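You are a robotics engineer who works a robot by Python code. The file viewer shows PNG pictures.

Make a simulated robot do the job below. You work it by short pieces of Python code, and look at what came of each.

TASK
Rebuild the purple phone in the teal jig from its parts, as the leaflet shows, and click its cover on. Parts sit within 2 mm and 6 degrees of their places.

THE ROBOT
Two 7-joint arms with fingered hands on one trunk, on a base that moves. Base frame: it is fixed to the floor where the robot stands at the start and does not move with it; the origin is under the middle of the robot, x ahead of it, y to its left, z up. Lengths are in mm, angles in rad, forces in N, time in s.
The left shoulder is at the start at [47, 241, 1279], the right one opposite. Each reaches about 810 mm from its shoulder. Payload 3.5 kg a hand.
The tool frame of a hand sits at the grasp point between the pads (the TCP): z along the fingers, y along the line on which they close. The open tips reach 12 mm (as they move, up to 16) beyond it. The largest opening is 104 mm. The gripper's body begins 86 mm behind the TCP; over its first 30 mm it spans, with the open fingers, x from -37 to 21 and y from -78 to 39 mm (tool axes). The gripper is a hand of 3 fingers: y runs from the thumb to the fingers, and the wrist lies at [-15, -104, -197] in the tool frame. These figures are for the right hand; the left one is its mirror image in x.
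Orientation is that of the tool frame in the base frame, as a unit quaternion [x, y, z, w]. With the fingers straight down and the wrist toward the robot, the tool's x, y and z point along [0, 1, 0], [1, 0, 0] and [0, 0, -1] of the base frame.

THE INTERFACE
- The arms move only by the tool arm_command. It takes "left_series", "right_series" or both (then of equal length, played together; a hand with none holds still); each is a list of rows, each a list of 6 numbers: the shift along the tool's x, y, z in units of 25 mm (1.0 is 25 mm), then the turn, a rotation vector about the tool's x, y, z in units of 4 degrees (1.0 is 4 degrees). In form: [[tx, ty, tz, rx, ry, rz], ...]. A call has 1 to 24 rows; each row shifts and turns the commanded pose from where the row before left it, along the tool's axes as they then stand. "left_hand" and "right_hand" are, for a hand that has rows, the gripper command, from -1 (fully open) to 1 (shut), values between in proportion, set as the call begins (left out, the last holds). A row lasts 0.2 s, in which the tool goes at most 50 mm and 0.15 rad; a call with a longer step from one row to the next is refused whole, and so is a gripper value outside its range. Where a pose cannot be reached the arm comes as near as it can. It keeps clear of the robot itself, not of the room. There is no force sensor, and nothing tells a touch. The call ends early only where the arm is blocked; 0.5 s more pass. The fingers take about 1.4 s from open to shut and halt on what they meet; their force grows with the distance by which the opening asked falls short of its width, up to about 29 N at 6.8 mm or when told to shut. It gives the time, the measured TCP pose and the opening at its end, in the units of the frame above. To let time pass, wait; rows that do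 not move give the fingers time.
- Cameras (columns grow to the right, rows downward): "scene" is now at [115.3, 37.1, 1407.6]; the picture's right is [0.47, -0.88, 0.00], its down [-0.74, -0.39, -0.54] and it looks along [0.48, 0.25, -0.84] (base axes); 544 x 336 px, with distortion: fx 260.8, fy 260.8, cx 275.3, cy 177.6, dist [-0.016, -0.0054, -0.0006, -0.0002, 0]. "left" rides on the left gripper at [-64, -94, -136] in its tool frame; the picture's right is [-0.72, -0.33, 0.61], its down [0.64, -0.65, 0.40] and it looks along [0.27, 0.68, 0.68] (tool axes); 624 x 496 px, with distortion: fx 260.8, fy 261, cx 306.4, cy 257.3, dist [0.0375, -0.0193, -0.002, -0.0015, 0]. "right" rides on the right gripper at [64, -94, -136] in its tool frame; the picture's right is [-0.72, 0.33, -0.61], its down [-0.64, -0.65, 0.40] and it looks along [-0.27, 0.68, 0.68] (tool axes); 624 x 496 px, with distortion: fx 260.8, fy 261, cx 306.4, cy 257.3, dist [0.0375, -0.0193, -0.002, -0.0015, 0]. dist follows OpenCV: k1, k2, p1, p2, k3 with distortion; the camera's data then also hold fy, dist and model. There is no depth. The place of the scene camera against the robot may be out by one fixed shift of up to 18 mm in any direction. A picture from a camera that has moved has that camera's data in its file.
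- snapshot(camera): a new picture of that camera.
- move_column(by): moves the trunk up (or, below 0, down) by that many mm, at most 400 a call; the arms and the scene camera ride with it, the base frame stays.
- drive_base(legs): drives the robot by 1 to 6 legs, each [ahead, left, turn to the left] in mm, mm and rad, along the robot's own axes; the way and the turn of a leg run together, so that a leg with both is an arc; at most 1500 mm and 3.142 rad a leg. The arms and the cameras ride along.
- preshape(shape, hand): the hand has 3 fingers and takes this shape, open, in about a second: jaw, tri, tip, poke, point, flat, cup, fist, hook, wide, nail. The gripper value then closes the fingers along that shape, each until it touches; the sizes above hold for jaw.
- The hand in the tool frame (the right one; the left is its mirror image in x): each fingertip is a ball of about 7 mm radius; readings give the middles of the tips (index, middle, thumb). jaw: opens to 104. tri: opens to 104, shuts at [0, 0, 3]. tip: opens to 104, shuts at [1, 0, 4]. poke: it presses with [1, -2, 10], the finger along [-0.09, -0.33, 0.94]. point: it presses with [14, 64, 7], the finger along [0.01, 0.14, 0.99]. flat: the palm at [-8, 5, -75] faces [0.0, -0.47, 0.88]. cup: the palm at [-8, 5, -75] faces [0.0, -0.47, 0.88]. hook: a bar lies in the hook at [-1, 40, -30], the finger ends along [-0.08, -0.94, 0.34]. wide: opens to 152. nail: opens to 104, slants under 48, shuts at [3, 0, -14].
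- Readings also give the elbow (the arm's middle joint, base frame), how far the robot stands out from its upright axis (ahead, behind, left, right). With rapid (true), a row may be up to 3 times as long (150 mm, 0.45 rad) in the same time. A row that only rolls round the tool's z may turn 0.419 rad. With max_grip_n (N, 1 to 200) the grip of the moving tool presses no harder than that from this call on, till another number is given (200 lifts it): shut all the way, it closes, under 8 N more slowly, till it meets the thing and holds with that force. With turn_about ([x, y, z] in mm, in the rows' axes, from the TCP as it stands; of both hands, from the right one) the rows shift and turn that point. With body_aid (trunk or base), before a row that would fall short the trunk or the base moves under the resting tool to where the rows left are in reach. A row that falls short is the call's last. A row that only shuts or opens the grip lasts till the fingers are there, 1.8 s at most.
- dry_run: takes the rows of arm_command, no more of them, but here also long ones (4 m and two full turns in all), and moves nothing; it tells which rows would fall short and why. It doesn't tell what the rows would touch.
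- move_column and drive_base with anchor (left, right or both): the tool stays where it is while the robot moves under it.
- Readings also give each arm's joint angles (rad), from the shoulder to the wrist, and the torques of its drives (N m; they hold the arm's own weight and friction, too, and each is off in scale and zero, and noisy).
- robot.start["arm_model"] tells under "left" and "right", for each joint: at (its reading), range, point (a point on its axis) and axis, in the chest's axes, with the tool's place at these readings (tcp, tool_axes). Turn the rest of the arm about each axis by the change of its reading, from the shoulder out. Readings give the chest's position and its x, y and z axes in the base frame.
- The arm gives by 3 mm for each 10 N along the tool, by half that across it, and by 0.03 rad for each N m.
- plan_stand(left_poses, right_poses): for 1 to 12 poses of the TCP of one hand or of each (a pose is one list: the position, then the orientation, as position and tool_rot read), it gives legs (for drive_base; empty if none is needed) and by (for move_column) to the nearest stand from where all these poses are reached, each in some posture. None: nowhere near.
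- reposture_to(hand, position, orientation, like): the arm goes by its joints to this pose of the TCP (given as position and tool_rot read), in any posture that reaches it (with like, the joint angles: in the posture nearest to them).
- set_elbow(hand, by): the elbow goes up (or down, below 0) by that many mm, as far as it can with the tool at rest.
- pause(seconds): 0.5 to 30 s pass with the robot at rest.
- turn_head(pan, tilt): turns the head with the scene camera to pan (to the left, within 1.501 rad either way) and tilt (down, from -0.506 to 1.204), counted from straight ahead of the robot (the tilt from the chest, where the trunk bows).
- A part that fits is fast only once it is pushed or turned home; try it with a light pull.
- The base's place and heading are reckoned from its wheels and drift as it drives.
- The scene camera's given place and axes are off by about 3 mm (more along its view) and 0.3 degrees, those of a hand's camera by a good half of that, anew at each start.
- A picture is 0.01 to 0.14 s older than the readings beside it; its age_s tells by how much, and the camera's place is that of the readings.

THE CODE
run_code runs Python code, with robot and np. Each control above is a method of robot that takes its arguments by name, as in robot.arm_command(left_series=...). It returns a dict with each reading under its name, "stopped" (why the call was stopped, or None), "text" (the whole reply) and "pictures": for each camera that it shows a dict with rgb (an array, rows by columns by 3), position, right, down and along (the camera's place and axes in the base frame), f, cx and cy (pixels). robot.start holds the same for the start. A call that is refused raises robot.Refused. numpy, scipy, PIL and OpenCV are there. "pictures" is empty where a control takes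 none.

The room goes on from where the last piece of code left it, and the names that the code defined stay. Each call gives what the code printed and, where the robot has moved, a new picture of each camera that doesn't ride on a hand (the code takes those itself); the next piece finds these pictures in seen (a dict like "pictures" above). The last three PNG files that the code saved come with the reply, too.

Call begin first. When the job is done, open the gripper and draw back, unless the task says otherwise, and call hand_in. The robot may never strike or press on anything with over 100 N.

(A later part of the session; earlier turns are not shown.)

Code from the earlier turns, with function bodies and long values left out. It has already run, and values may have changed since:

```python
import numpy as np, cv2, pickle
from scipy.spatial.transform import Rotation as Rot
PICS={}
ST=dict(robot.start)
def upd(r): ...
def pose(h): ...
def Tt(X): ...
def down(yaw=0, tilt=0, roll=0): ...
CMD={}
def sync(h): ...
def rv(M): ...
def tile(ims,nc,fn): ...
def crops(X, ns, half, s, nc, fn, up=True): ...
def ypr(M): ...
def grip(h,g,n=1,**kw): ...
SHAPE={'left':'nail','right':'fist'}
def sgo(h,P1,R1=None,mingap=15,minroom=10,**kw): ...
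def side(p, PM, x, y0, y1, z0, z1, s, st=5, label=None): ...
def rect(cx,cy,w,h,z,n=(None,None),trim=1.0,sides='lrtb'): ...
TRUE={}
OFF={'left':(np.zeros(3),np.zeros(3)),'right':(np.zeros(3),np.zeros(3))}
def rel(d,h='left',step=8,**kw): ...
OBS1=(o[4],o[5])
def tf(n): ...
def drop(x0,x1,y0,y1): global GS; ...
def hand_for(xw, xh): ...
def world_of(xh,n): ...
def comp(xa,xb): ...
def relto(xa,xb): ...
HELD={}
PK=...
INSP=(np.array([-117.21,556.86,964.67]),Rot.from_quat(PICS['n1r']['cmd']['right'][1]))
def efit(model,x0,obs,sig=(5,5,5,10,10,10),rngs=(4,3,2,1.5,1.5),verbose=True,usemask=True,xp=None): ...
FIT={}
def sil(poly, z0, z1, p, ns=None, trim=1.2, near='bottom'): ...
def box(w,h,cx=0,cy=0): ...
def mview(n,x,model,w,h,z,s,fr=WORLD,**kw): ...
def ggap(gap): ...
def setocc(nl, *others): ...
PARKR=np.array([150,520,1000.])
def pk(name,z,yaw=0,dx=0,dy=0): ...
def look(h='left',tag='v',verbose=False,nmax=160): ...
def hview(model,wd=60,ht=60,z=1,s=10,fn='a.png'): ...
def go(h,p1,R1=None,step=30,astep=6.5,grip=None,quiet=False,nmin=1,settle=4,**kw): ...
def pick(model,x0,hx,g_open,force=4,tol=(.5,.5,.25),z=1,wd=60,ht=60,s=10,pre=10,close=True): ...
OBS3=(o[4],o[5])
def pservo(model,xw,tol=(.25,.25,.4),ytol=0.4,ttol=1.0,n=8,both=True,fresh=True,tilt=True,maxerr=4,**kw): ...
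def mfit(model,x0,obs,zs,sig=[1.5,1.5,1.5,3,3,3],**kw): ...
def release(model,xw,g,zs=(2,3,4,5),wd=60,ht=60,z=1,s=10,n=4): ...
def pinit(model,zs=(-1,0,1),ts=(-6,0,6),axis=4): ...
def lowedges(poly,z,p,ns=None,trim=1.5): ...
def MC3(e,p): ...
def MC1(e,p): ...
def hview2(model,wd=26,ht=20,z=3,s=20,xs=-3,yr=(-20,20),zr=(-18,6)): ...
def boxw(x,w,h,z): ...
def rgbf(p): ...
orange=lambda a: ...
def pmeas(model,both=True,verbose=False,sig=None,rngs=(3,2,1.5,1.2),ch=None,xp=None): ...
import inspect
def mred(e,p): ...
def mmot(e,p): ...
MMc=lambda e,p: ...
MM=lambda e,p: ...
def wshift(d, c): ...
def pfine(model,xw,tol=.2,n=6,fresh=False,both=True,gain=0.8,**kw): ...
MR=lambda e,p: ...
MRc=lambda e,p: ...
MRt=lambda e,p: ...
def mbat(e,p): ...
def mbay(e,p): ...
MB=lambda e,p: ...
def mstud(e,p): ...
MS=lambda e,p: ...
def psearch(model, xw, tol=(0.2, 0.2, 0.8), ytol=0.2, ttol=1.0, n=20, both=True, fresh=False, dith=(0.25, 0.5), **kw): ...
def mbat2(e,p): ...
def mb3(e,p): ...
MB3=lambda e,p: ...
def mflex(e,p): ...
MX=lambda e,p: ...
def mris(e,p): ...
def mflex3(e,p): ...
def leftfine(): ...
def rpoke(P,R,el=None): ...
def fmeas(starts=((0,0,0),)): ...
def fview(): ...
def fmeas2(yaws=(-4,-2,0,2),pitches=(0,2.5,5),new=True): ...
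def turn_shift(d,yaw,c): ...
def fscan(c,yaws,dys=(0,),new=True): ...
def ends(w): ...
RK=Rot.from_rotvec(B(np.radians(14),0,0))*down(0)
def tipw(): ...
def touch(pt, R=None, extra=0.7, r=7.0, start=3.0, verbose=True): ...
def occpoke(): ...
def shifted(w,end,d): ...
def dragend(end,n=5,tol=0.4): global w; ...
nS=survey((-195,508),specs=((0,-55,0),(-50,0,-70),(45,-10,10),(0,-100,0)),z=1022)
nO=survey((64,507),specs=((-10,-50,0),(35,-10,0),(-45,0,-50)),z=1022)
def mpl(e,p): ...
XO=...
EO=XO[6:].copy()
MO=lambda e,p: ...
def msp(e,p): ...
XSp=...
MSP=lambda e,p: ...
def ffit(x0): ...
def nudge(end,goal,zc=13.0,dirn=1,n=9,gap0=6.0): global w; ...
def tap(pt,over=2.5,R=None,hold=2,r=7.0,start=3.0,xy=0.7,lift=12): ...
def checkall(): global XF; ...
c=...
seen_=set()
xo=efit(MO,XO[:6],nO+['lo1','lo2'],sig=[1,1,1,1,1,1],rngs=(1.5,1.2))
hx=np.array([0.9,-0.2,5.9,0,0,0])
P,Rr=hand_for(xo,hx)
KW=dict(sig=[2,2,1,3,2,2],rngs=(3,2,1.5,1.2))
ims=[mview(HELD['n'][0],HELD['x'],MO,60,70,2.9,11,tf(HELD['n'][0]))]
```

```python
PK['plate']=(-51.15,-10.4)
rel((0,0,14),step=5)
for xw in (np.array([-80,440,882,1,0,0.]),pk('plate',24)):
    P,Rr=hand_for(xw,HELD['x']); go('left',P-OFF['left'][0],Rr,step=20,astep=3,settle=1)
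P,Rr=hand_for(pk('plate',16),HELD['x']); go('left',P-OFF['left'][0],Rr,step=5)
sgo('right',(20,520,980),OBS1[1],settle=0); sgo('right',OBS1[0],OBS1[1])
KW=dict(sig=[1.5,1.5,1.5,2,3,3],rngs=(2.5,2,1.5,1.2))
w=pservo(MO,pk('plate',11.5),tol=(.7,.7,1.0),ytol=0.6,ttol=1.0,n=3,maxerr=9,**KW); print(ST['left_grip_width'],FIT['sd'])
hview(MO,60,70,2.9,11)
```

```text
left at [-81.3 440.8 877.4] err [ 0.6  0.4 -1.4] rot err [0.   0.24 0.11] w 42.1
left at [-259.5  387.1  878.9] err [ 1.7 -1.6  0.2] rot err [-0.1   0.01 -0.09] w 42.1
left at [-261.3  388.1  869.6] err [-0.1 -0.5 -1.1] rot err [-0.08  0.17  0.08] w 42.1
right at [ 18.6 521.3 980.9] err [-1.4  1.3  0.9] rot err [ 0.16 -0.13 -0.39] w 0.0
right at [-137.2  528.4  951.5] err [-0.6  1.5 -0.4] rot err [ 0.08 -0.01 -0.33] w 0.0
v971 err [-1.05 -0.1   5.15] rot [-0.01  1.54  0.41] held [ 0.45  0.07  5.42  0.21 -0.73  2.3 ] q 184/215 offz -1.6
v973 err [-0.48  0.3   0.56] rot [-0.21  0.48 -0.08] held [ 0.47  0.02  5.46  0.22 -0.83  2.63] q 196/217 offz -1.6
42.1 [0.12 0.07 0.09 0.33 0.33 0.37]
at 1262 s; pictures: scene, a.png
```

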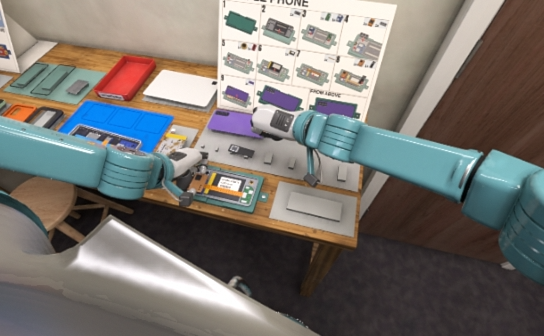

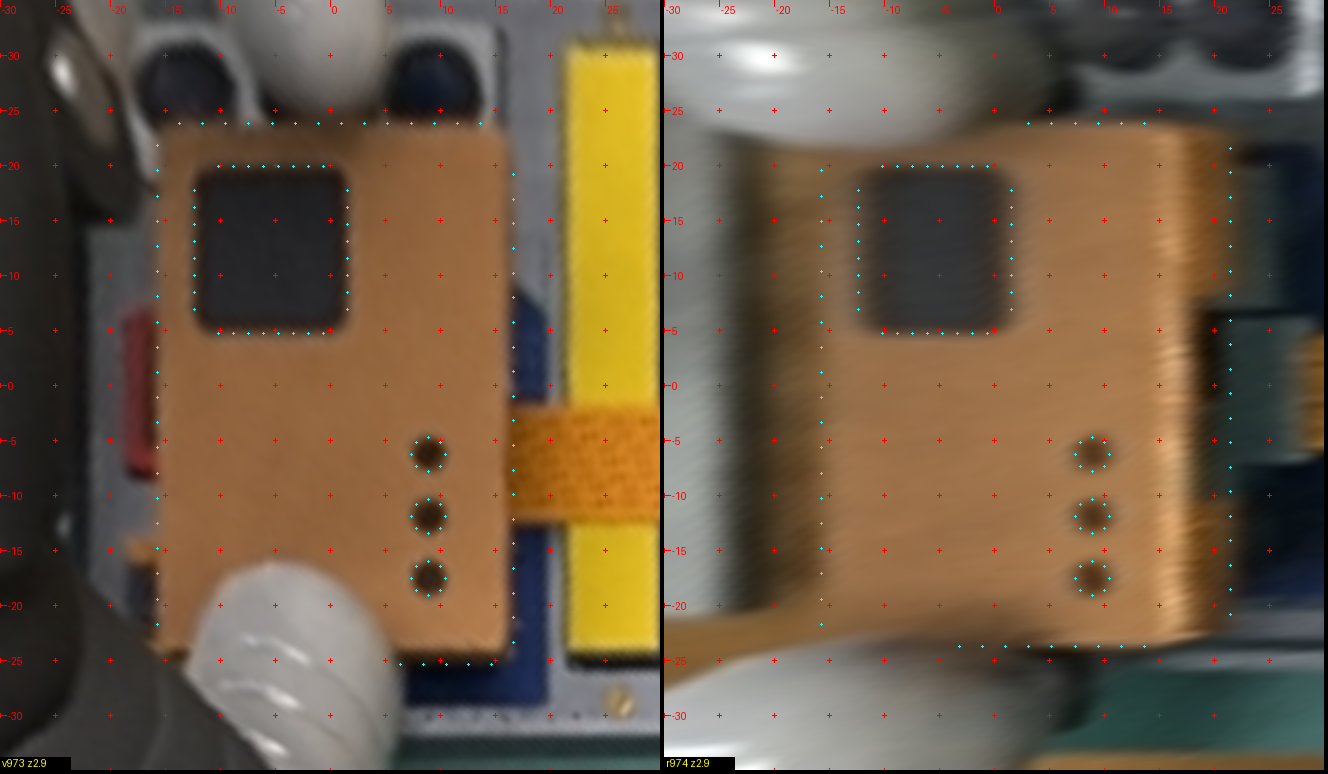

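```python
KW=dict(sig=[1.5,1.5,1.5,2,3,3],rngs=(2,1.5,1.2))
xw=pk('plate',8.0)
w=pservo(MO,xw,tol=(.3,.3,0.7),ytol=0.5,ttol=1.2,n=8,maxerr=5,fresh=False,**KW); print(HELD['ok'],ST['left_grip_width'],ST['left_fingertips'])
if HELD['ok']: XPl=release(MO,pk('plate',0),0.08,zs=(4,5,6),wd=60,ht=70,z=2.9,s=11)
else: hview(MO,60,70,2.9,11)
```

```text
v973 err [-0.48  0.3   4.06] rot [-0.21  0.48 -0.08] held [ 0.47  0.02  5.46  0.22 -0.83  2.63] q 196/217 offz -1.6
v975 err [ 0.38  0.27 -0.16] rot [-0.52  0.82  0.06] held [ 0.5  -0.02  5.59  0.35 -1.11  2.99] q 196/215 offz -2.3
v977 err [0.42 0.24 0.86] rot [-0.46  0.85  0.05] held [ 0.47  0.05  5.47  0.36 -1.05  3.01] q 187/212 offz -1.2
v979 err [ 0.35  0.35 -0.15] rot [-0.55  0.92  0.06] held [ 0.47  0.01  5.55  0.35 -1.16  3.07] q 192/215 offz -1.8
v981 err [ 0.43  0.3  -0.15] rot [-0.5   0.89  0.03] held [ 0.47  0.03  5.53  0.34 -1.1   3.05] q 190/214 offz -1.9
v983 err [-0.25 -0.87 -0.1 ] rot [-0.58  0.9   0.07] held [ 0.45  0.06  5.45  0.38 -1.17  3.05] q 191/219 offz -1.8
v985 err [-0.57  0.25 -0.02] rot [-0.02  1.07 -0.02] held [ 0.5   0.01  5.51  0.32 -1.08  3.12] q 191/212 offz -1.9
v987 err [-0.69  0.51  0.08] rot [0.   0.95 0.02] held [ 0.48  0.02  5.54  0.32 -1.08  2.97] q 185/215 offz -1.8
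v989 err [-0.73  0.49  0.07] rot [0.02 0.97 0.02] held [ 0.48  0.04  5.52  0.32 -1.05  2.99] q 188/215 offz -1.8
False 42.1 [[-1.6, 28.4, -14.9], [8.5, -3.0, -55.2], [-0.9, -29.5, -15.2]]
at 1267 s; pictures: scene, a.png
```

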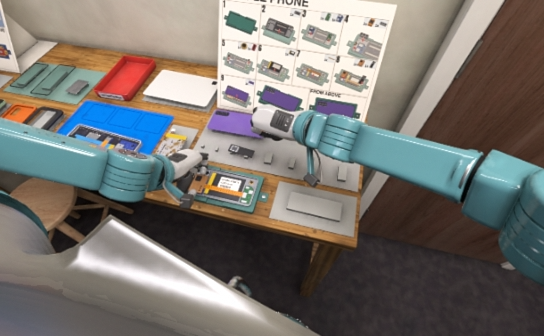

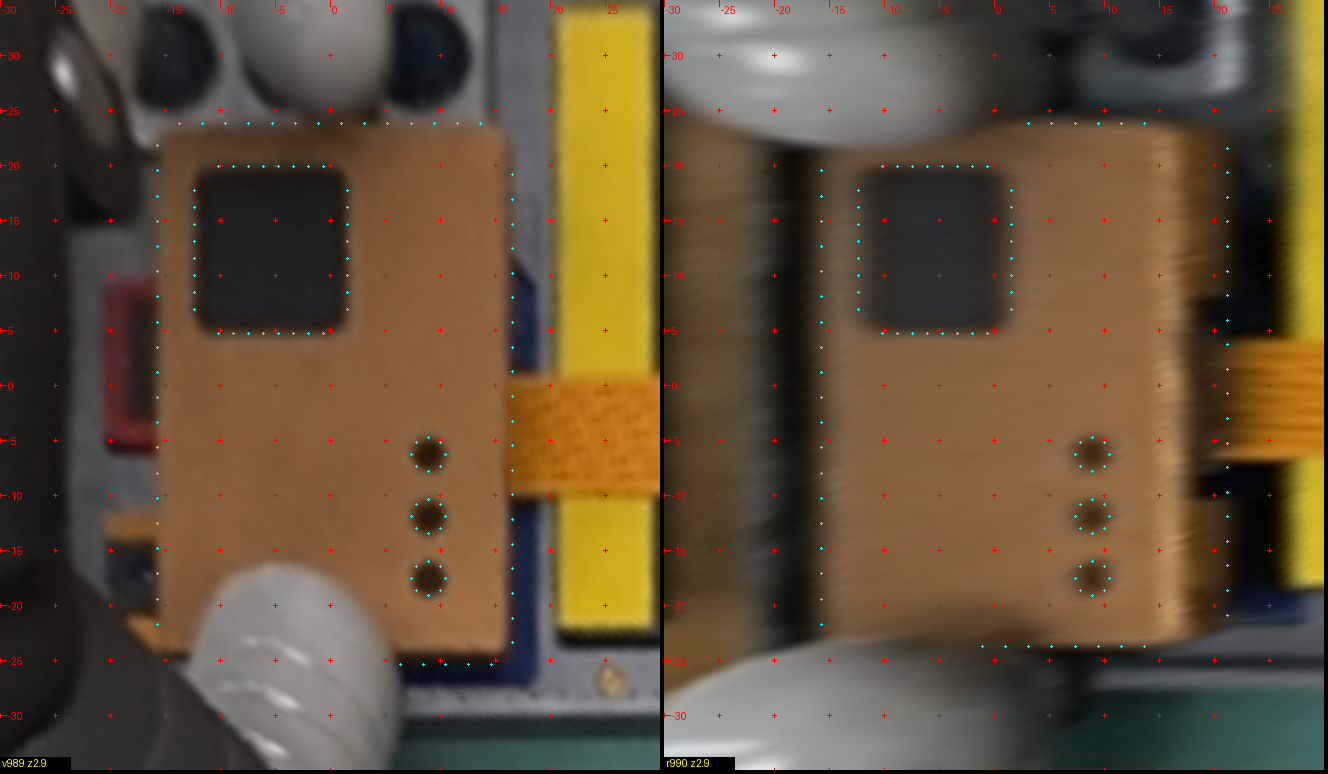

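```python
w=psearch(MO,xw,tol=(.36,.36,0.8),ytol=0.6,ttol=1.5,n=12,**KW); print(HELD['ok'],ST['left_grip_width'],ST['left_fingertips'])
if HELD['ok']: XPl=release(MO,pk('plate',0),0.08,zs=(4,5,6),wd=60,ht=70,z=2.9,s=11)
else: hview(MO,60,70,2.9,11)
```

```text
v989 err [-0.73  0.49  0.07] rot [0.02 0.97 0.02] q 188/215 offz -1.8
v991 err [ 0.53 -0.13  0.55] rot [-0.05 -0.24  0.03] q 191/215 offz -1.4
v993 err [ 0.44 -0.04 -0.3 ] rot [-0.09 -0.17  0.06] q 191/215 offz -1.9
v995 err [ 0.38 -0.07  0.73] rot [-0.21  0.29  0.07] q 190/214 offz -1.0
v997 err [ 0.39 -0.04 -0.26] rot [-0.09 -0.16  0.12] q 190/216 offz -1.8
v999 err [ 0.31 -0.11 -0.24] rot [-0.19  0.28  0.11] q 191/216 offz -2.1
True 42.1 [[-1.6, 28.4, -14.9], [8.5, -3.0, -55.2], [-0.9, -29.5, -15.2]]
w 48.6
in 209/237
rel [ 0.05 -0.36  5.18 -0.56 -0.11  0.01]
at 1272 s; pictures: scene, a.png
```

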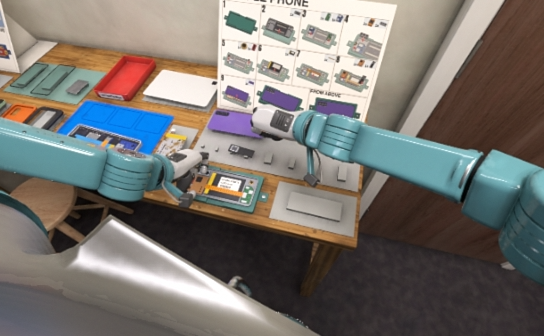

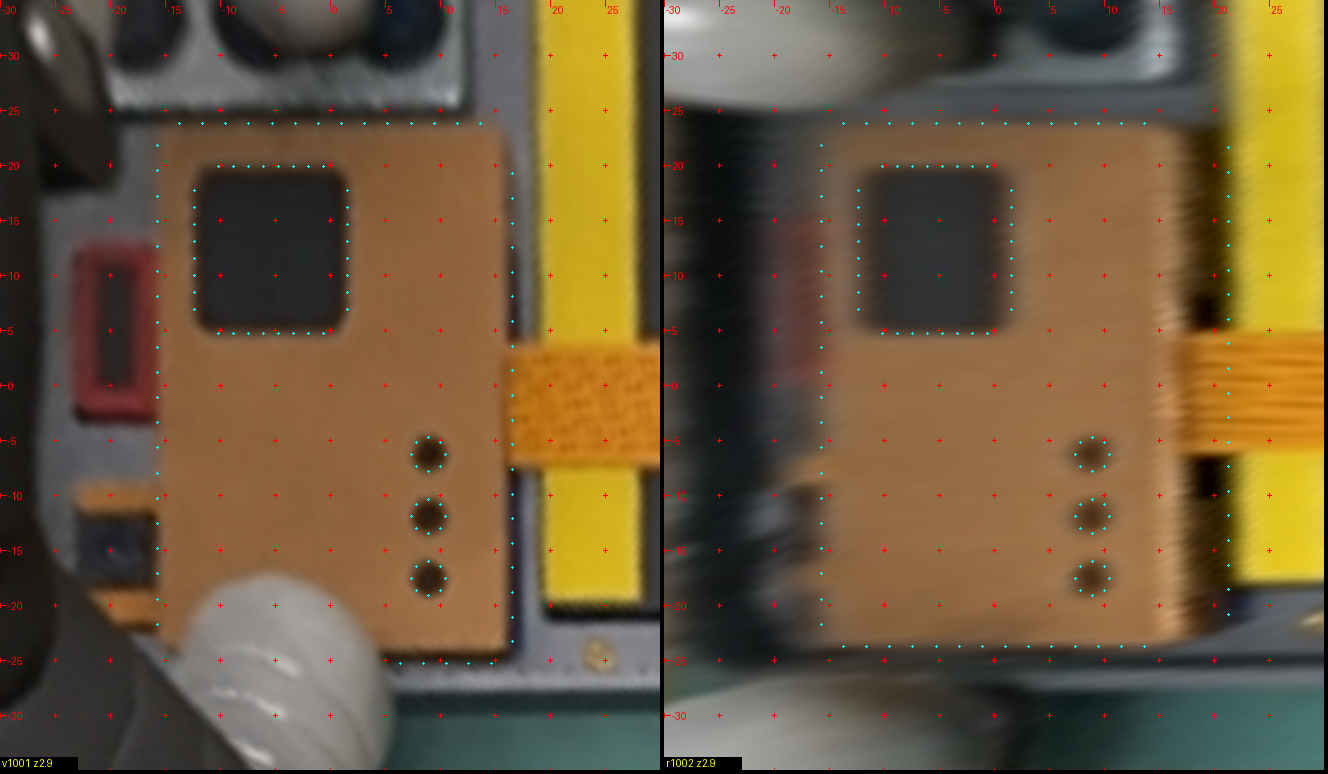

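```python
rel((0,0,12),step=4); rel((0,10,40),step=12)
upd(robot.preshape(shape='poke',hand='left')); SHAPE['left']='poke'; grip('left',-1.0,4); print(ST['left_fingertips'])
def pfit(model,x0,name,sig=[1,1,1,2,2,2]):
    nl=look(nmax=100); nr=look('right',tag='r',nmax=100); HELD['n']=(nl,nr); occpoke()
    x=mfit(model,x0,[nl,nr],(0,-0.7),sig=sig,usemask=False); print(name,relto(pk(name,0),x)); return x
sgo('left',(-258,398,895),RK,minroom=0)
XPl=pfit(MO,XPl,'plate')
tap(comp(XPl,[0,0,2.9,0,0,0])[:3],over=3.0)
XPl=pfit(MO,XPl,'plate')
tile([mview(n,XPl,MO,60,70,2.9,11) for n in HELD['n']],2,'a.png')
```

```text
[[-2.1, 0.8, 3.0], [9.2, -4.1, -47.1], [-6.2, -3.6, -40.4]]
left at [-256.8  398.1  893.5] err [ 1.2  0.1 -1.5] rot err [-0.08  0.14 -0.1 ] w 0.2
in 193/224
plate [-0.08 -0.31  5.17 -0.74 -0.07  0.1 ]
tap: tip [-0.37  1.15  0.63] cmd depth 3.0 finger [-2.0, 1.4, 2.6] [1.96, 7.45, 2.43, 2.83]
in 174/208
plate [ 0.07 -0.16  5.33 -0.62 -0.07  0.28]
at 1284 s; pictures: scene, a.png
```

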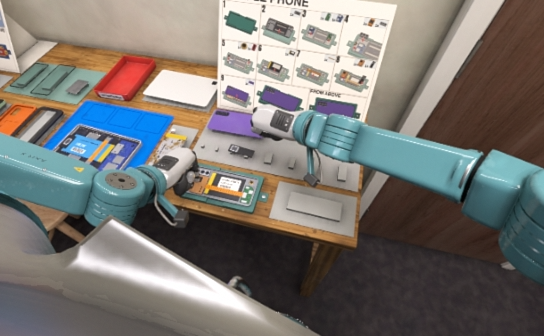

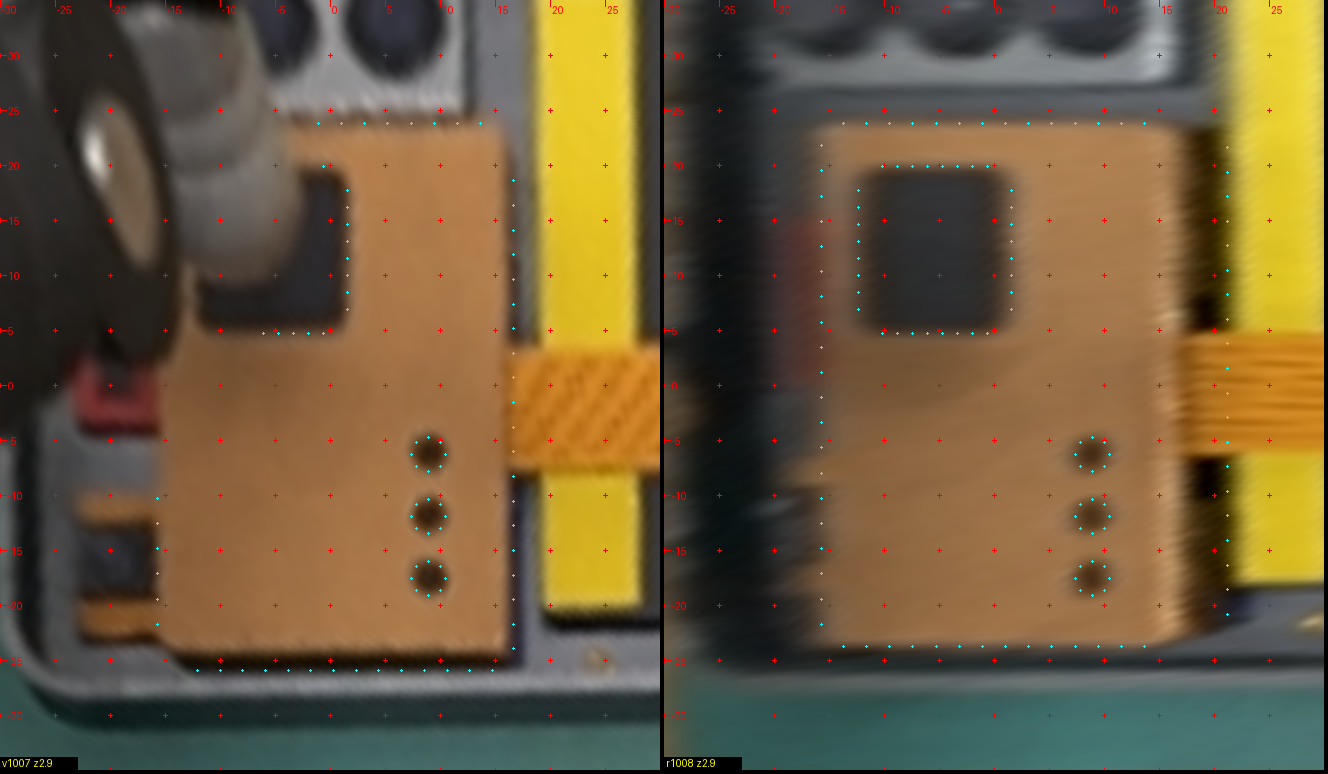

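```python
rel((0,10,30),step=10)
sgo('right',(20,520,980),OBS1[1]); sgo('right',PARKR+[50,0,0],INSP[1])
def msp2(e,p):
    L,W,H,sx,sl,sw,il,iw=e
    m=sil(box(L,W),0,H,p,ns=[30,10,30,10],trim=2)
    k=(np.abs(m[:,1]+W/2)<.01)&(m[:,0]>2.7)&(m[:,0]<21.7)&(m[:,2]<0.01); m[k,2]=H-1.0
    return np.concatenate([m,rect(sx,0,sl,sw,H+.05,n=(12,9),trim=2.5),rect(sx,0,il,iw,H+.05,n=(8,6),trim=2.5)])
x=XSp.copy(); x[2]-=1.0; x[8]=2.9
XSp=efit(msp2,x,nS,sig=[2,2,2,2,4,4,1,1,.2,1,1,1,1,1],rngs=(2,1.5,1.2,1.2)); ESP=XSp[6:].copy(); MSP=lambda e,p:msp2(ESP,p)
xs=XSp[:6].copy(); drop(-232,-160,499.5,526)
hx=np.array([2.3+4.0,-0.3,5.8,0,0,0]); P,Rr=hand_for(xs,hx); print(P,ypr(Rr.as_matrix()))
sgo('left',(-200,500,925),down(-4))
upd(robot.preshape(shape='nail',hand='left')); SHAPE['left']='nail'
grip('left',ggap(32),6); print(ST['left_grip_width'],ST['left_fingertips'])
go('left',P+[0,0,25],Rr)
pick(MSP,xs,hx,ggap(32),wd=84,ht=50,z=2.9,s=12,close=False)
```

```text
right at [ 17.6 521.8 980.5] err [-2.4  1.8  0.5] rot err [ 0.08 -0.01 -0.33] w 0.0
right at [ 199.8  520.9 1001.1] err [-0.2  0.9  1.1] rot err [-0.05 -0.18  0.04] w 0.0
fit [-195.63  509.63  860.8    -3.73   -2.09    2.59   65.85   23.1     2.82  -18.92   19.65   15.81   14.37   11.18] in 556/600 med 0.09 sd [0.07 0.04 0.2  0.1  0.59 0.3 ]
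[-202.16  510.15  855.29] [-3.73  2.09  2.59]
left at [-198.8  499.1  922.2] err [ 1.2 -0.9 -2.8] rot err [0.18 0.14 0.03] w 0.2
28.3 [[-1.6, 21.8, -13.9], [9.2, -4.1, -47.1], [-1.5, -22.8, -15.6]]
left at [-201.3  511.   876.7] err [ 0.9  0.9 -3.6] rot err [ 0.11 -0.07 -0.06] w 28.4
v1009 it 0 err [ 0.65 -0.02 -0.24] [ 0.1  -0.09  0.01] n 116
v1012 it 2 err [ 0.14 -0.01 -0.13] [ 0.12 -0.1  -0.  ] n 108
fit [-195.56  509.75  860.8    -3.75   -2.09    2.59] in 120/130 med 0.18 sd [0.13 0.09 0.01 0.27 0.01 0.01]
before closing [ 6.22 -0.17  5.93 -0.02 -0.12  0.09] 28.4 [[-1.6, 21.8, -13.9], [9.2, -4.1, -47.1], [-1.5, -22.8, -15.6]]
at 1302 s; pictures: scene, a.png
```

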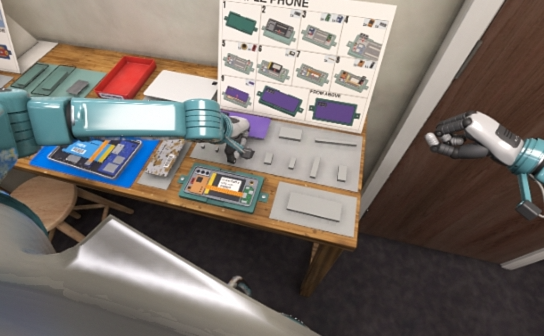

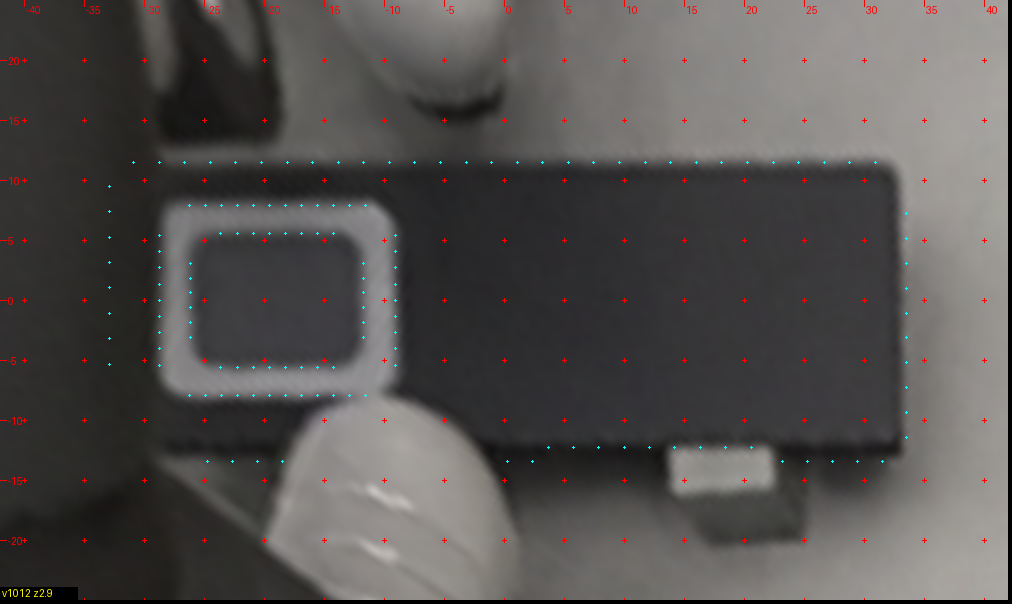

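```python
grip('left',1.0,1,max_grip_n=4); grip('left',None,2); print(ST['left_grip_width'],ST['left_fingertips'])
KW=dict(sig=[2,2,1,3,2,2],rngs=(3,2,1.5,1.2))
w=pmeas(MSP,False,verbose=True,**KW); ims=[mview(HELD['n'][0],HELD['x'],MSP,84,40,2.9,11,tf(HELD['n'][0]))]
if ST['left_grip_width']>12:
    rel((0,0,7),step=2)
    for i in range(2):
        w=pmeas(MSP,False,verbose=True,**KW); print(ST['clock'],ST['left_grip_width'],ST['left_fingertips'])
        if i<1: grip('left',None,8)
    ims.append(mview(HELD['n'][0],HELD['x'],MSP,84,40,2.9,11,tf(HELD['n'][0])))
tile(ims,1,'a.png')
```

```text
16.6 [[-3.0, 16.0, -12.9], [8.9, -4.8, -55.8], [-1.9, -16.8, -14.5]]
fit [ 6.22 -0.3   5.   -2.25 -1.05 -0.62] in 93/102 med 0.13 sd [0.32 0.55 0.72 0.64 0.89 0.78]
fit [ 6.51 -0.84  4.99 -3.69 -0.34  0.41] in 72/98 med 0.23 sd [0.38 0.56 0.77 0.75 1.05 1.1 ]
1305.7 16.2 [[-3.0, 16.0, -12.9], [8.9, -4.8, -55.8], [-3.1, -17.6, -15.1]]
fit [ 6.47 -1.28  4.83 -4.7  -0.62  1.13] in 76/102 med 0.20 sd [0.4  0.59 0.76 0.86 1.02 1.08]
1307.4 16.2 [[-3.0, 16.0, -12.9], [8.9, -4.8, -55.8], [-3.1, -17.6, -15.1]]
at 1307 s; pictures: scene, a.png
```

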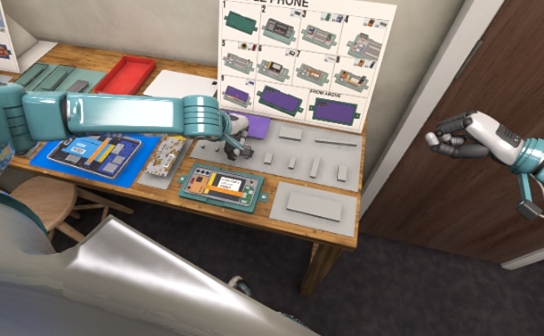

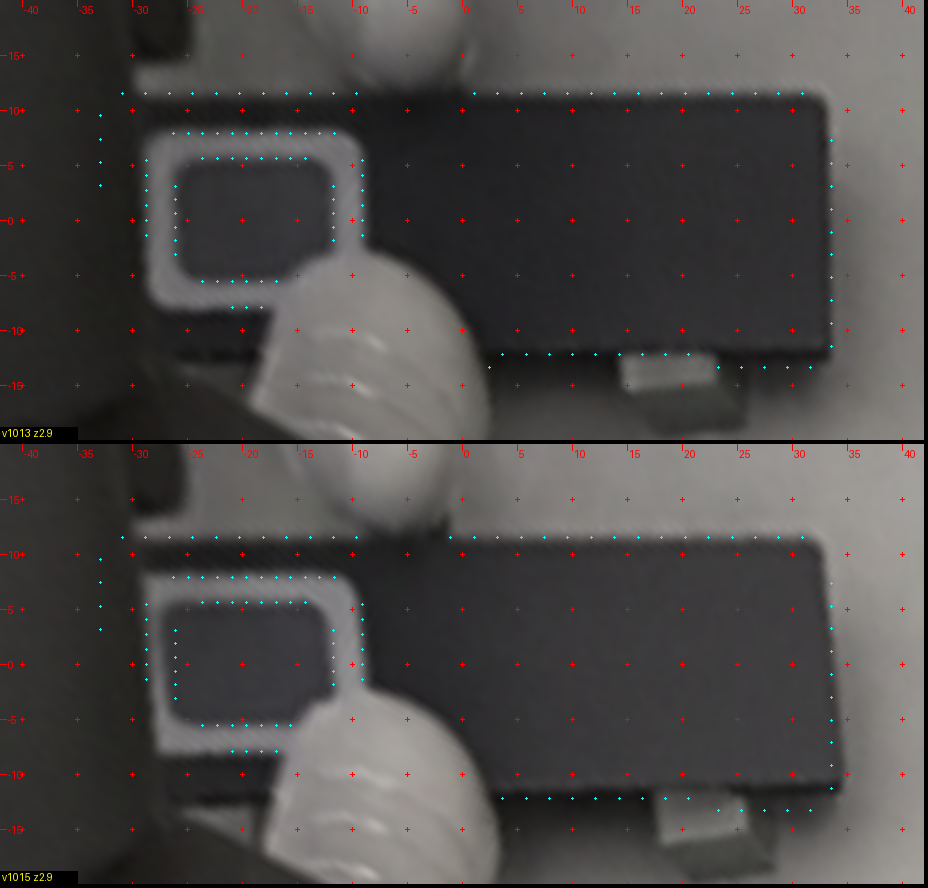

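```python
def hfit(n,starts):
    res=[]
    for s in starts:
        x=efit(MSP,s,[(n,tf(n))],usemask=False,sig=[2,1,1,5,5,8],rngs=(3,2,1.5,1.2),verbose=False); res.append((FIT['q'][0],x,FIT['q']))
    _,x,q=max(res,key=lambda r:r[0]); print(n,x,q); return x
S=[[6.3,-0.7,5,y,0,r] for y,r in((-2,0),(-1,4),(0,8),(2,12),(-6,-4))]
for n in('v1013','v1014','v1015'): x=hfit(n,S)
grip('left',None,10); n=look(); setocc(n); x=hfit(n,S+[x]); HELD['x']=x; print(ST['left_grip_width'],ST['left_fingertips'],world_of(x,n))
tile([mview(n,x,MSP,84,40,2.9,11,tf(n))],1,'a.png')
```

```text
v1013 [ 6.15 -0.2   4.85 -2.17 -1.2  -0.56] (np.int64(95), 102)
v1014 [ 6.43 -0.75  4.34 -0.13 -1.73  6.81] (np.int64(92), 97)
v1015 [ 6.42 -0.71  4.32  0.03 -1.87  6.82] (np.int64(95), 98)
v1016 [ 6.44 -0.74  4.37 -0.07 -1.89  6.75] (np.int64(95), 97)
16.2 [[-3.0, 16.0, -12.9], [8.9, -4.8, -55.8], [-3.1, -17.6, -15.1]] [-196.17  508.64  866.54   -3.88   -3.87    9.25]
at 1310 s; pictures: scene, a.png
```

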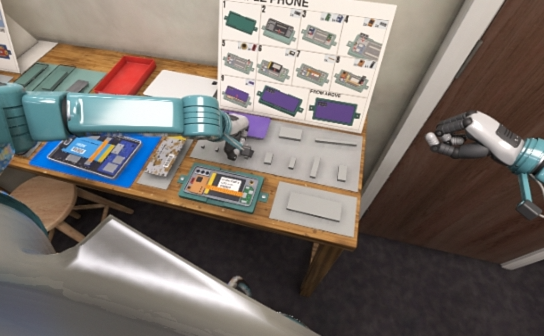

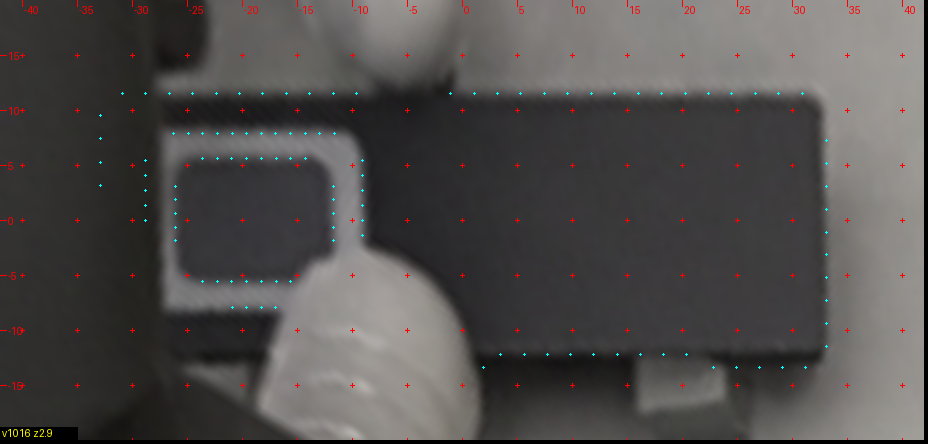

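```python
PK['spk']=(66.1,-0.05)
rel((0,0,14),step=3); n=look(); setocc(n); HELD['x']=hfit(n,[HELD['x']]+S[1:4])
for xw in (np.array([-185,495,884,-30,0,0.]),np.array([-160,450,884,-70,0,0.]),pk('spk',25,-90)):
    P,Rr=hand_for(xw,HELD['x']); sgo('left',P-OFF['left'][0],Rr,step=15,astep=5,settle=1,minroom=-10)
n=look(); setocc(n); HELD['x']=hfit(n,[HELD['x']]+S[1:4]); print(ST['left_joint angles'])
P,Rr=hand_for(pk('spk',16,-90),HELD['x']); go('left',P-OFF['left'][0],Rr,step=5)
sgo('right',(20,520,970),OBS3[1],settle=0); sgo('right',OBS3[0],OBS3[1])
KW=dict(sig=[1.5,1.5,1.5,2,3,3],rngs=(2.5,2,1.5,1.2))
w=pmeas(MSP,True,verbose=True,**KW); print(relto(pk('spk',0,-90),w))
nl,nr=HELD['n']; tile([mview(n,HELD['x'],MSP,84,44,2.9,11,tf(nl)) for n in(nl,nr)],1,'a.png')
```

```text
v1017 [ 6.27 -0.44  3.97  0.52 -2.14  7.77] (np.int64(94), 98)
left at [-188.9  500.7  879.8] err [ 1.3  2.3 -1.7] rot err [-0.03 -0.29  0.1 ] w 16.2
left at [-161.   454.1  878.6] err [ 0.8 -1.5 -2.9] rot err [-0.06 -0.27 -0.19] w 16.2
left at [-141.1  404.1  876.9] err [ 0.9 -0.3 -3.6] rot err [-0.12 -0.   -0.12] w 16.2
v1018 [ 6.61 -0.87  4.39  0.48 -2.11  7.37] (np.int64(90), 97)
[0.941, 1.14, -1.389, 1.824, 1.84, -0.787, -0.949]
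left at [-140.8  404.7  868.7] err [ 0.8 -0.1 -2.4] rot err [ 0.07  0.13 -0.04] w 16.2
right at [ 18.9 523.8 970.4] err [-1.1  3.8  0.4] rot err [-0.24 -0.15 -0.14] w 0.0
right at [-69.4 525.3 908.9] err [0.7 2.8 0.3] rot err [-0.24 -0.15 -0.14] w 0.0
fit [ 6.48 -0.64  4.1   0.89 -1.22  8.27] in 123/167 med 0.19 sd [0.08 0.14 0.13 0.31 0.81 0.3 ]
[ 0.33 -0.03 15.4   0.48  0.66  0.99]
at 1322 s; pictures: scene, a.png
```

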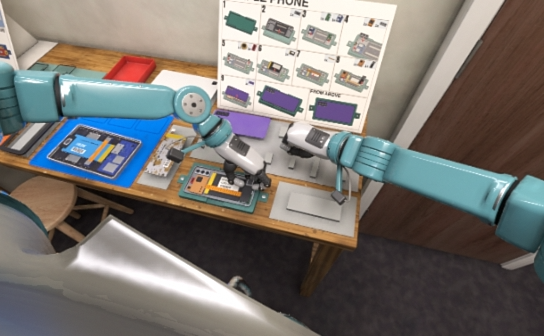

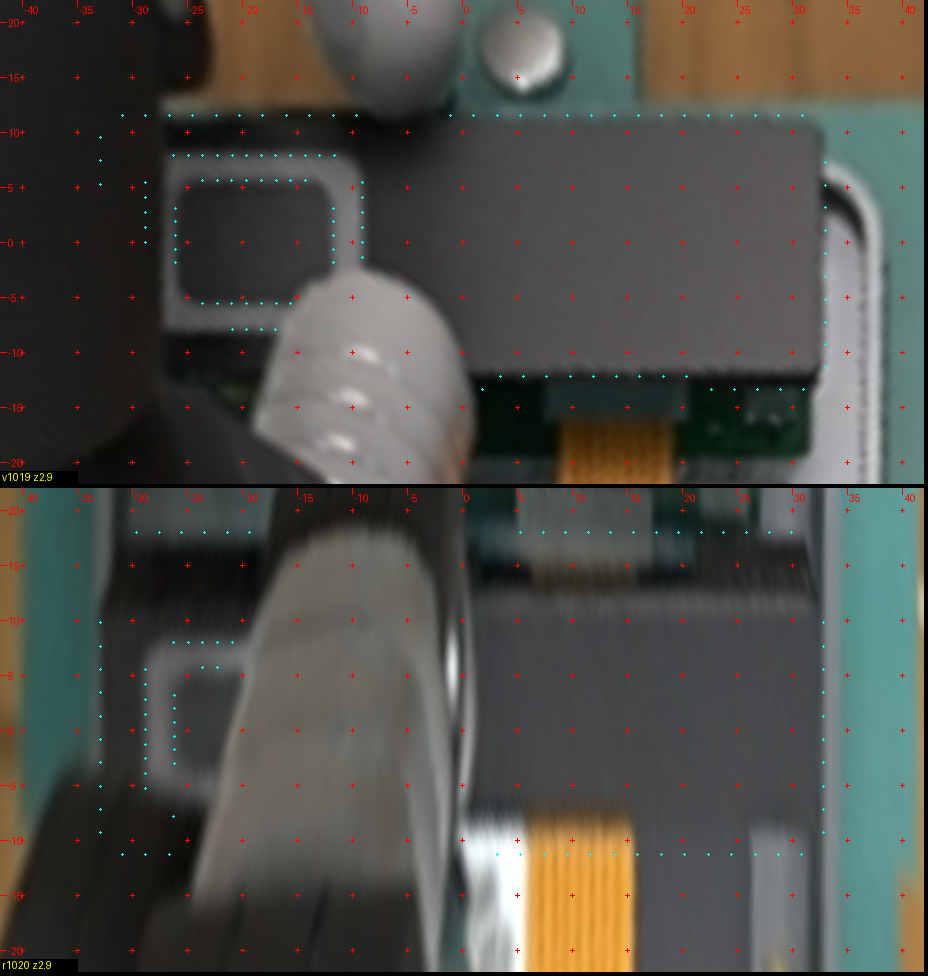

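```python
def msp2(e,p):
    L,W,H,sx,sl,sw,il,iw=e
    m=sil(box(L,W),0,H,p,ns=[30,10,30,10],trim=2)
    k=(np.abs(np.abs(m[:,1])-W/2)<.01)&(m[:,0]>2.7)&(m[:,0]<21.7)&(m[:,2]<0.01); m[k,2]=H-1.0
    return np.concatenate([m,rect(sx,0,sl,sw,H+.05,n=(12,9),trim=2.5),rect(sx,0,il,iw,H+.05,n=(8,6),trim=2.5)])
res=[]
for rx in(-1,1.5,3,5):
    for z in(3,3.6,4.2):
        x=efit(MSP,[6.5,-0.7+(4.2-z)*0.7,z,0.8,rx,8],[(nl,tf(nl)),(nr,tf(nl))],usemask=False,sig=[1.5,1.5,1.5,2,4,3],rngs=(2,1.5,1.2),verbose=False); res.append((FIT['q'][0],x,FIT['q']))
for r in sorted(res,key=lambda r:-r[0])[:5]: print(r[1],r[2])
_,x,q=max(res,key=lambda r:r[0]); HELD['x']=x; HELD['w']=world_of(x,nl); FIT['q']=q; print(relto(pk('spk',0,-90),HELD['w']))
tile([mview(n,HELD['x'],MSP,84,44,2.9,11,tf(nl)) for n in(nl,nr)],1,'a.png'); crops(HELD['w'][:3],[nr],(45,22),16,1,'b.png')
```

```text
[ 6.42 -0.05  4.01  1.6   1.81  7.87] (np.int64(143), 170)
[ 6.43 -0.17  4.02  1.35  1.92  7.93] (np.int64(142), 169)
[ 6.42 -0.05  4.02  1.59  1.8   7.87] (np.int64(140), 167)
[ 6.42 -0.07  4.04  1.59  1.87  7.88] (np.int64(140), 168)
[ 6.42 -0.07  4.04  1.58  1.99  7.85] (np.int64(140), 170)
[ 0.29  0.56 15.33  1.36  3.59  0.56]
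at 1322 s; pictures: a.png, b.png
```

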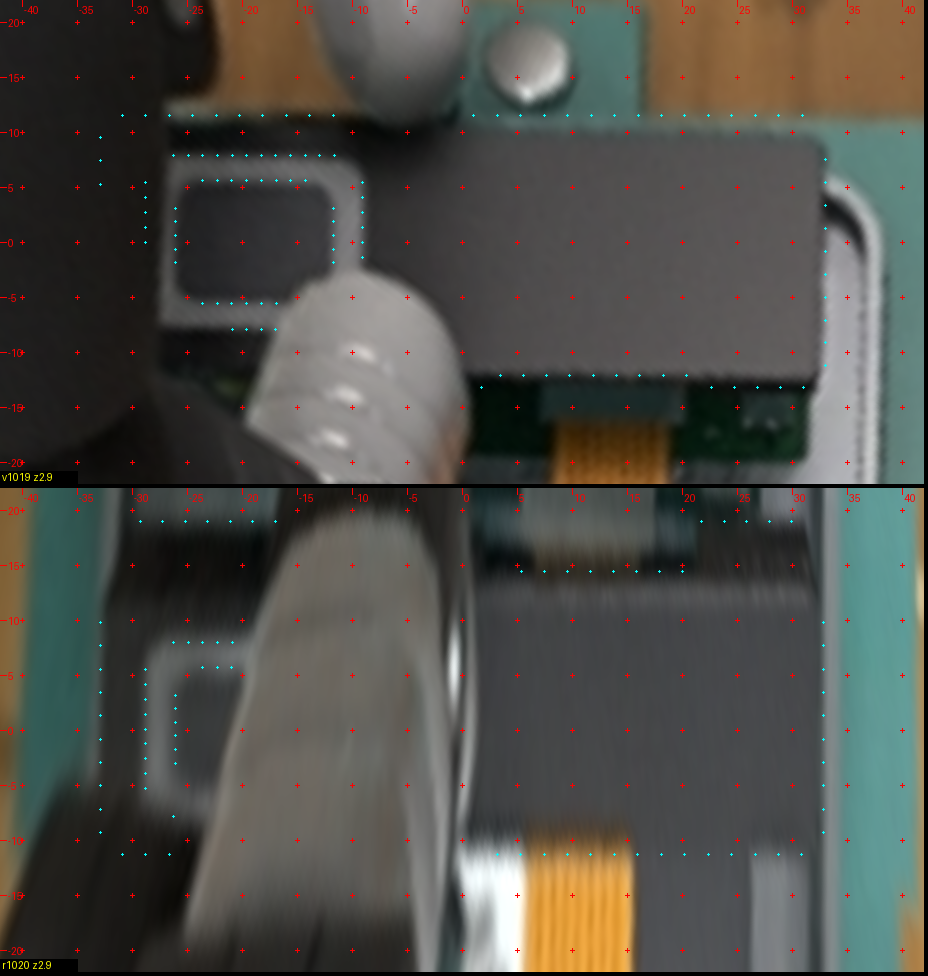

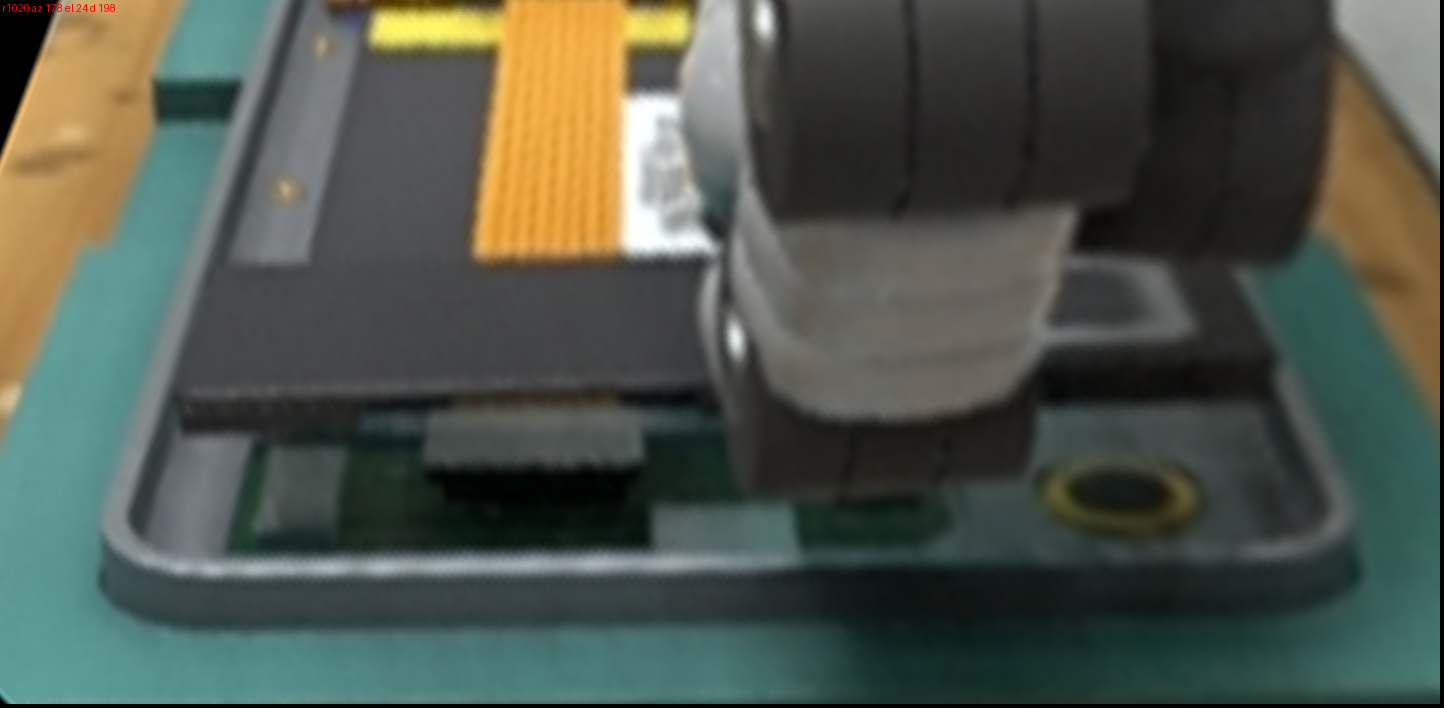

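```python
ESP[1]=22.8
HELD['x']=np.array([6.43,-0.35,3.8,1.1,0.5,8.3])
KW=dict(xp=HELD['x'].copy(),sig=[1,.5,.5,.8,.8,1],rngs=(1.8,1.4,1.2))
w=pservo(MSP,pk('spk',11,-90),tol=(.7,.7,1.0),ytol=0.6,ttol=1.2,n=3,maxerr=9,**KW)
xw=pk('spk',7.9,-90)
w=pservo(MSP,xw,tol=(.4,.4,0.7),ytol=0.5,ttol=1.5,n=3,maxerr=5,fresh=False,**KW)
if not HELD['ok']: w=psearch(MSP,xw,tol=(.4,.4,0.8),ytol=0.6,ttol=1.5,n=10,**KW)
print(HELD['ok'],ST['left_grip_width'],ST['left_fingertips'])
if HELD['ok']: XSk=release(MSP,pk('spk',0,-90),ggap(30),zs=(4.3,5.2,6),wd=84,ht=44,z=2.9,s=9.5)
else: nl,nr=HELD['n']; tile([mview(n,HELD['x'],MSP,84,44,2.9,11,tf(nl)) for n in(nl,nr)],1,'a.png')
```

```text
v1021 err [ 0.22 -0.35  4.18] rot [ 1.18 -2.3   0.72] held [ 6.46 -0.4   3.88  1.03  0.44  8.43] q 132/167 offz -2.6
v1023 err [ 0.29 -0.04  0.56] rot [ 0.44 -0.33  0.18] held [ 6.34 -0.4   3.78  1.01  0.28  8.71] q 118/159 offz -2.3
v1023 err [ 0.29 -0.04  3.66] rot [ 0.44 -0.33  0.18] held [ 6.34 -0.4   3.78  1.01  0.28  8.71] q 118/159 offz -2.3
v1025 err [ 0.05 -0.03  0.1 ] rot [-0.13 -0.77  0.65] held [ 6.35 -0.12  3.88  1.46  0.78  8.07] q 111/156 offz -2.7
v1027 err [-0.12 -0.25  0.6 ] rot [-0.21 -1.08  0.17] held [ 6.39 -0.12  3.94  1.45  1.1   8.04] q 123/157 offz -2.2
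True 16.2 [[-2.5, 15.4, -12.8], [8.9, -4.8, -55.8], [-3.1, -17.6, -15.1]]
w 25.7
in 139/174
rel [ 0.   -0.33  4.98 -1.09 -0.8  -0.51]
at 1325 s; pictures: scene, a.png
```

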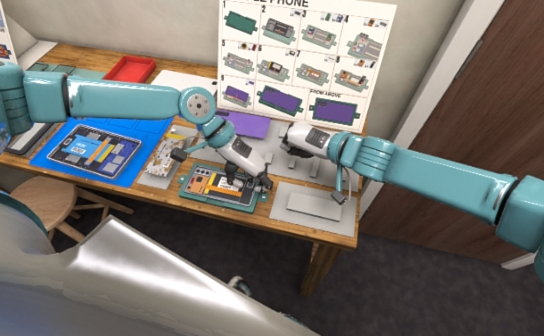

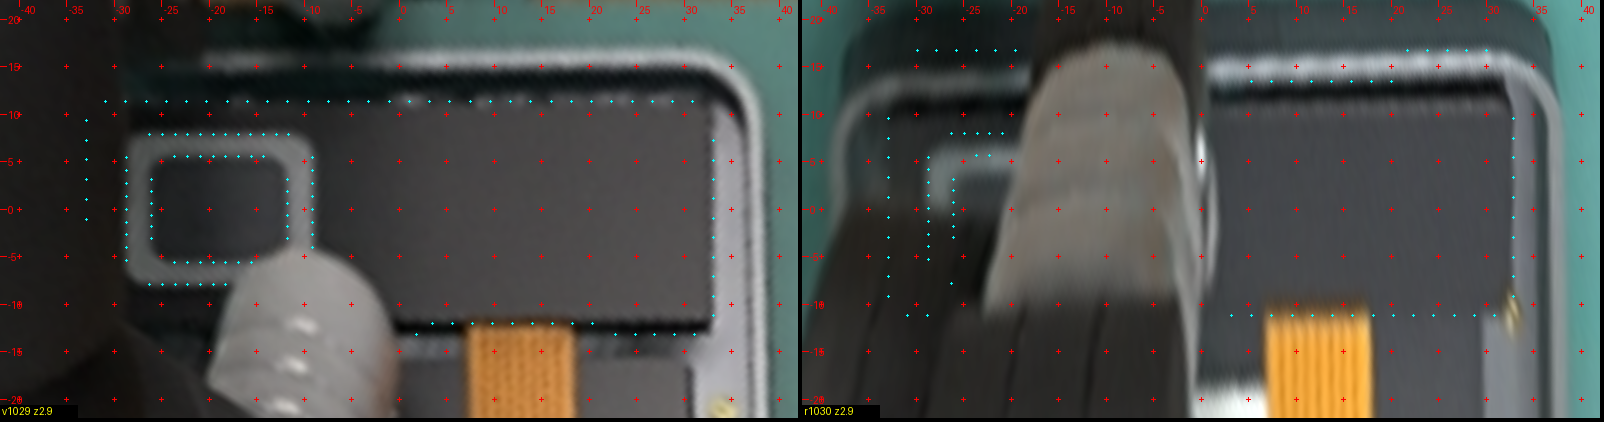

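```python
rel((0,0,12),step=4); rel((-10,0,45),step=12)
sgo('left',(-160,410,925),down(0))
upd(robot.preshape(shape='poke',hand='left')); SHAPE['left']='poke'; grip('left',-1.0,4); print(ST['left_fingertips'])
def mspT(e,p):
    L,W,H,sx,sl,sw,il,iw=ESP
    return np.concatenate([rect(0,0,L-.3,W-.3,H,n=(30,10),trim=2),rect(sx,0,sl,sw,H+.05,n=(12,9),trim=2.5),rect(sx,0,il,iw,H+.05,n=(8,6),trim=2.5)])
def spkmeas():
    global XSk
    sgo('left',(-175,440,895),down(0),minroom=0,quiet=True); nl=look(); nr=look('right',tag='r'); HELD['n']=(nl,nr); occpoke()
    XSk=mfit(mspT,XSk,[nl,nr],(0,0.5),sig=[1,1,1,2,2,2],usemask=False); print('spk',relto(pk('spk',0,-90),XSk))
    return [mview(n,XSk,mspT,84,44,2.85,9.5) for n in(nl,nr)]
ims=spkmeas()
tap(comp(XSk,[-2,0,2.85,0,0,0])[:3],over=3.0)
ims+=spkmeas(); tile(ims,2,'a.png')
```

```text
left at [-159.6  408.2  922.4] err [ 0.4 -1.8 -2.6] rot err [ 0.07 -0.09 -0.21] w 25.7
[[-1.9, 0.6, 3.4], [8.8, -3.9, -47.4], [-5.8, -3.7, -40.7]]
in 278/299
spk [ 0.14 -0.63  5.1  -1.24 -0.91  0.48]
tap: tip [ 0.89 -1.02  0.05] cmd depth 3.0 finger [-2.1, -0.7, 2.4] [2.54, 2.92, 1.71, 2.71]
in 270/299
spk [-0.01 -0.01  5.3  -1.23 -0.79  0.57]
at 1343 s; pictures: scene, a.png
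```

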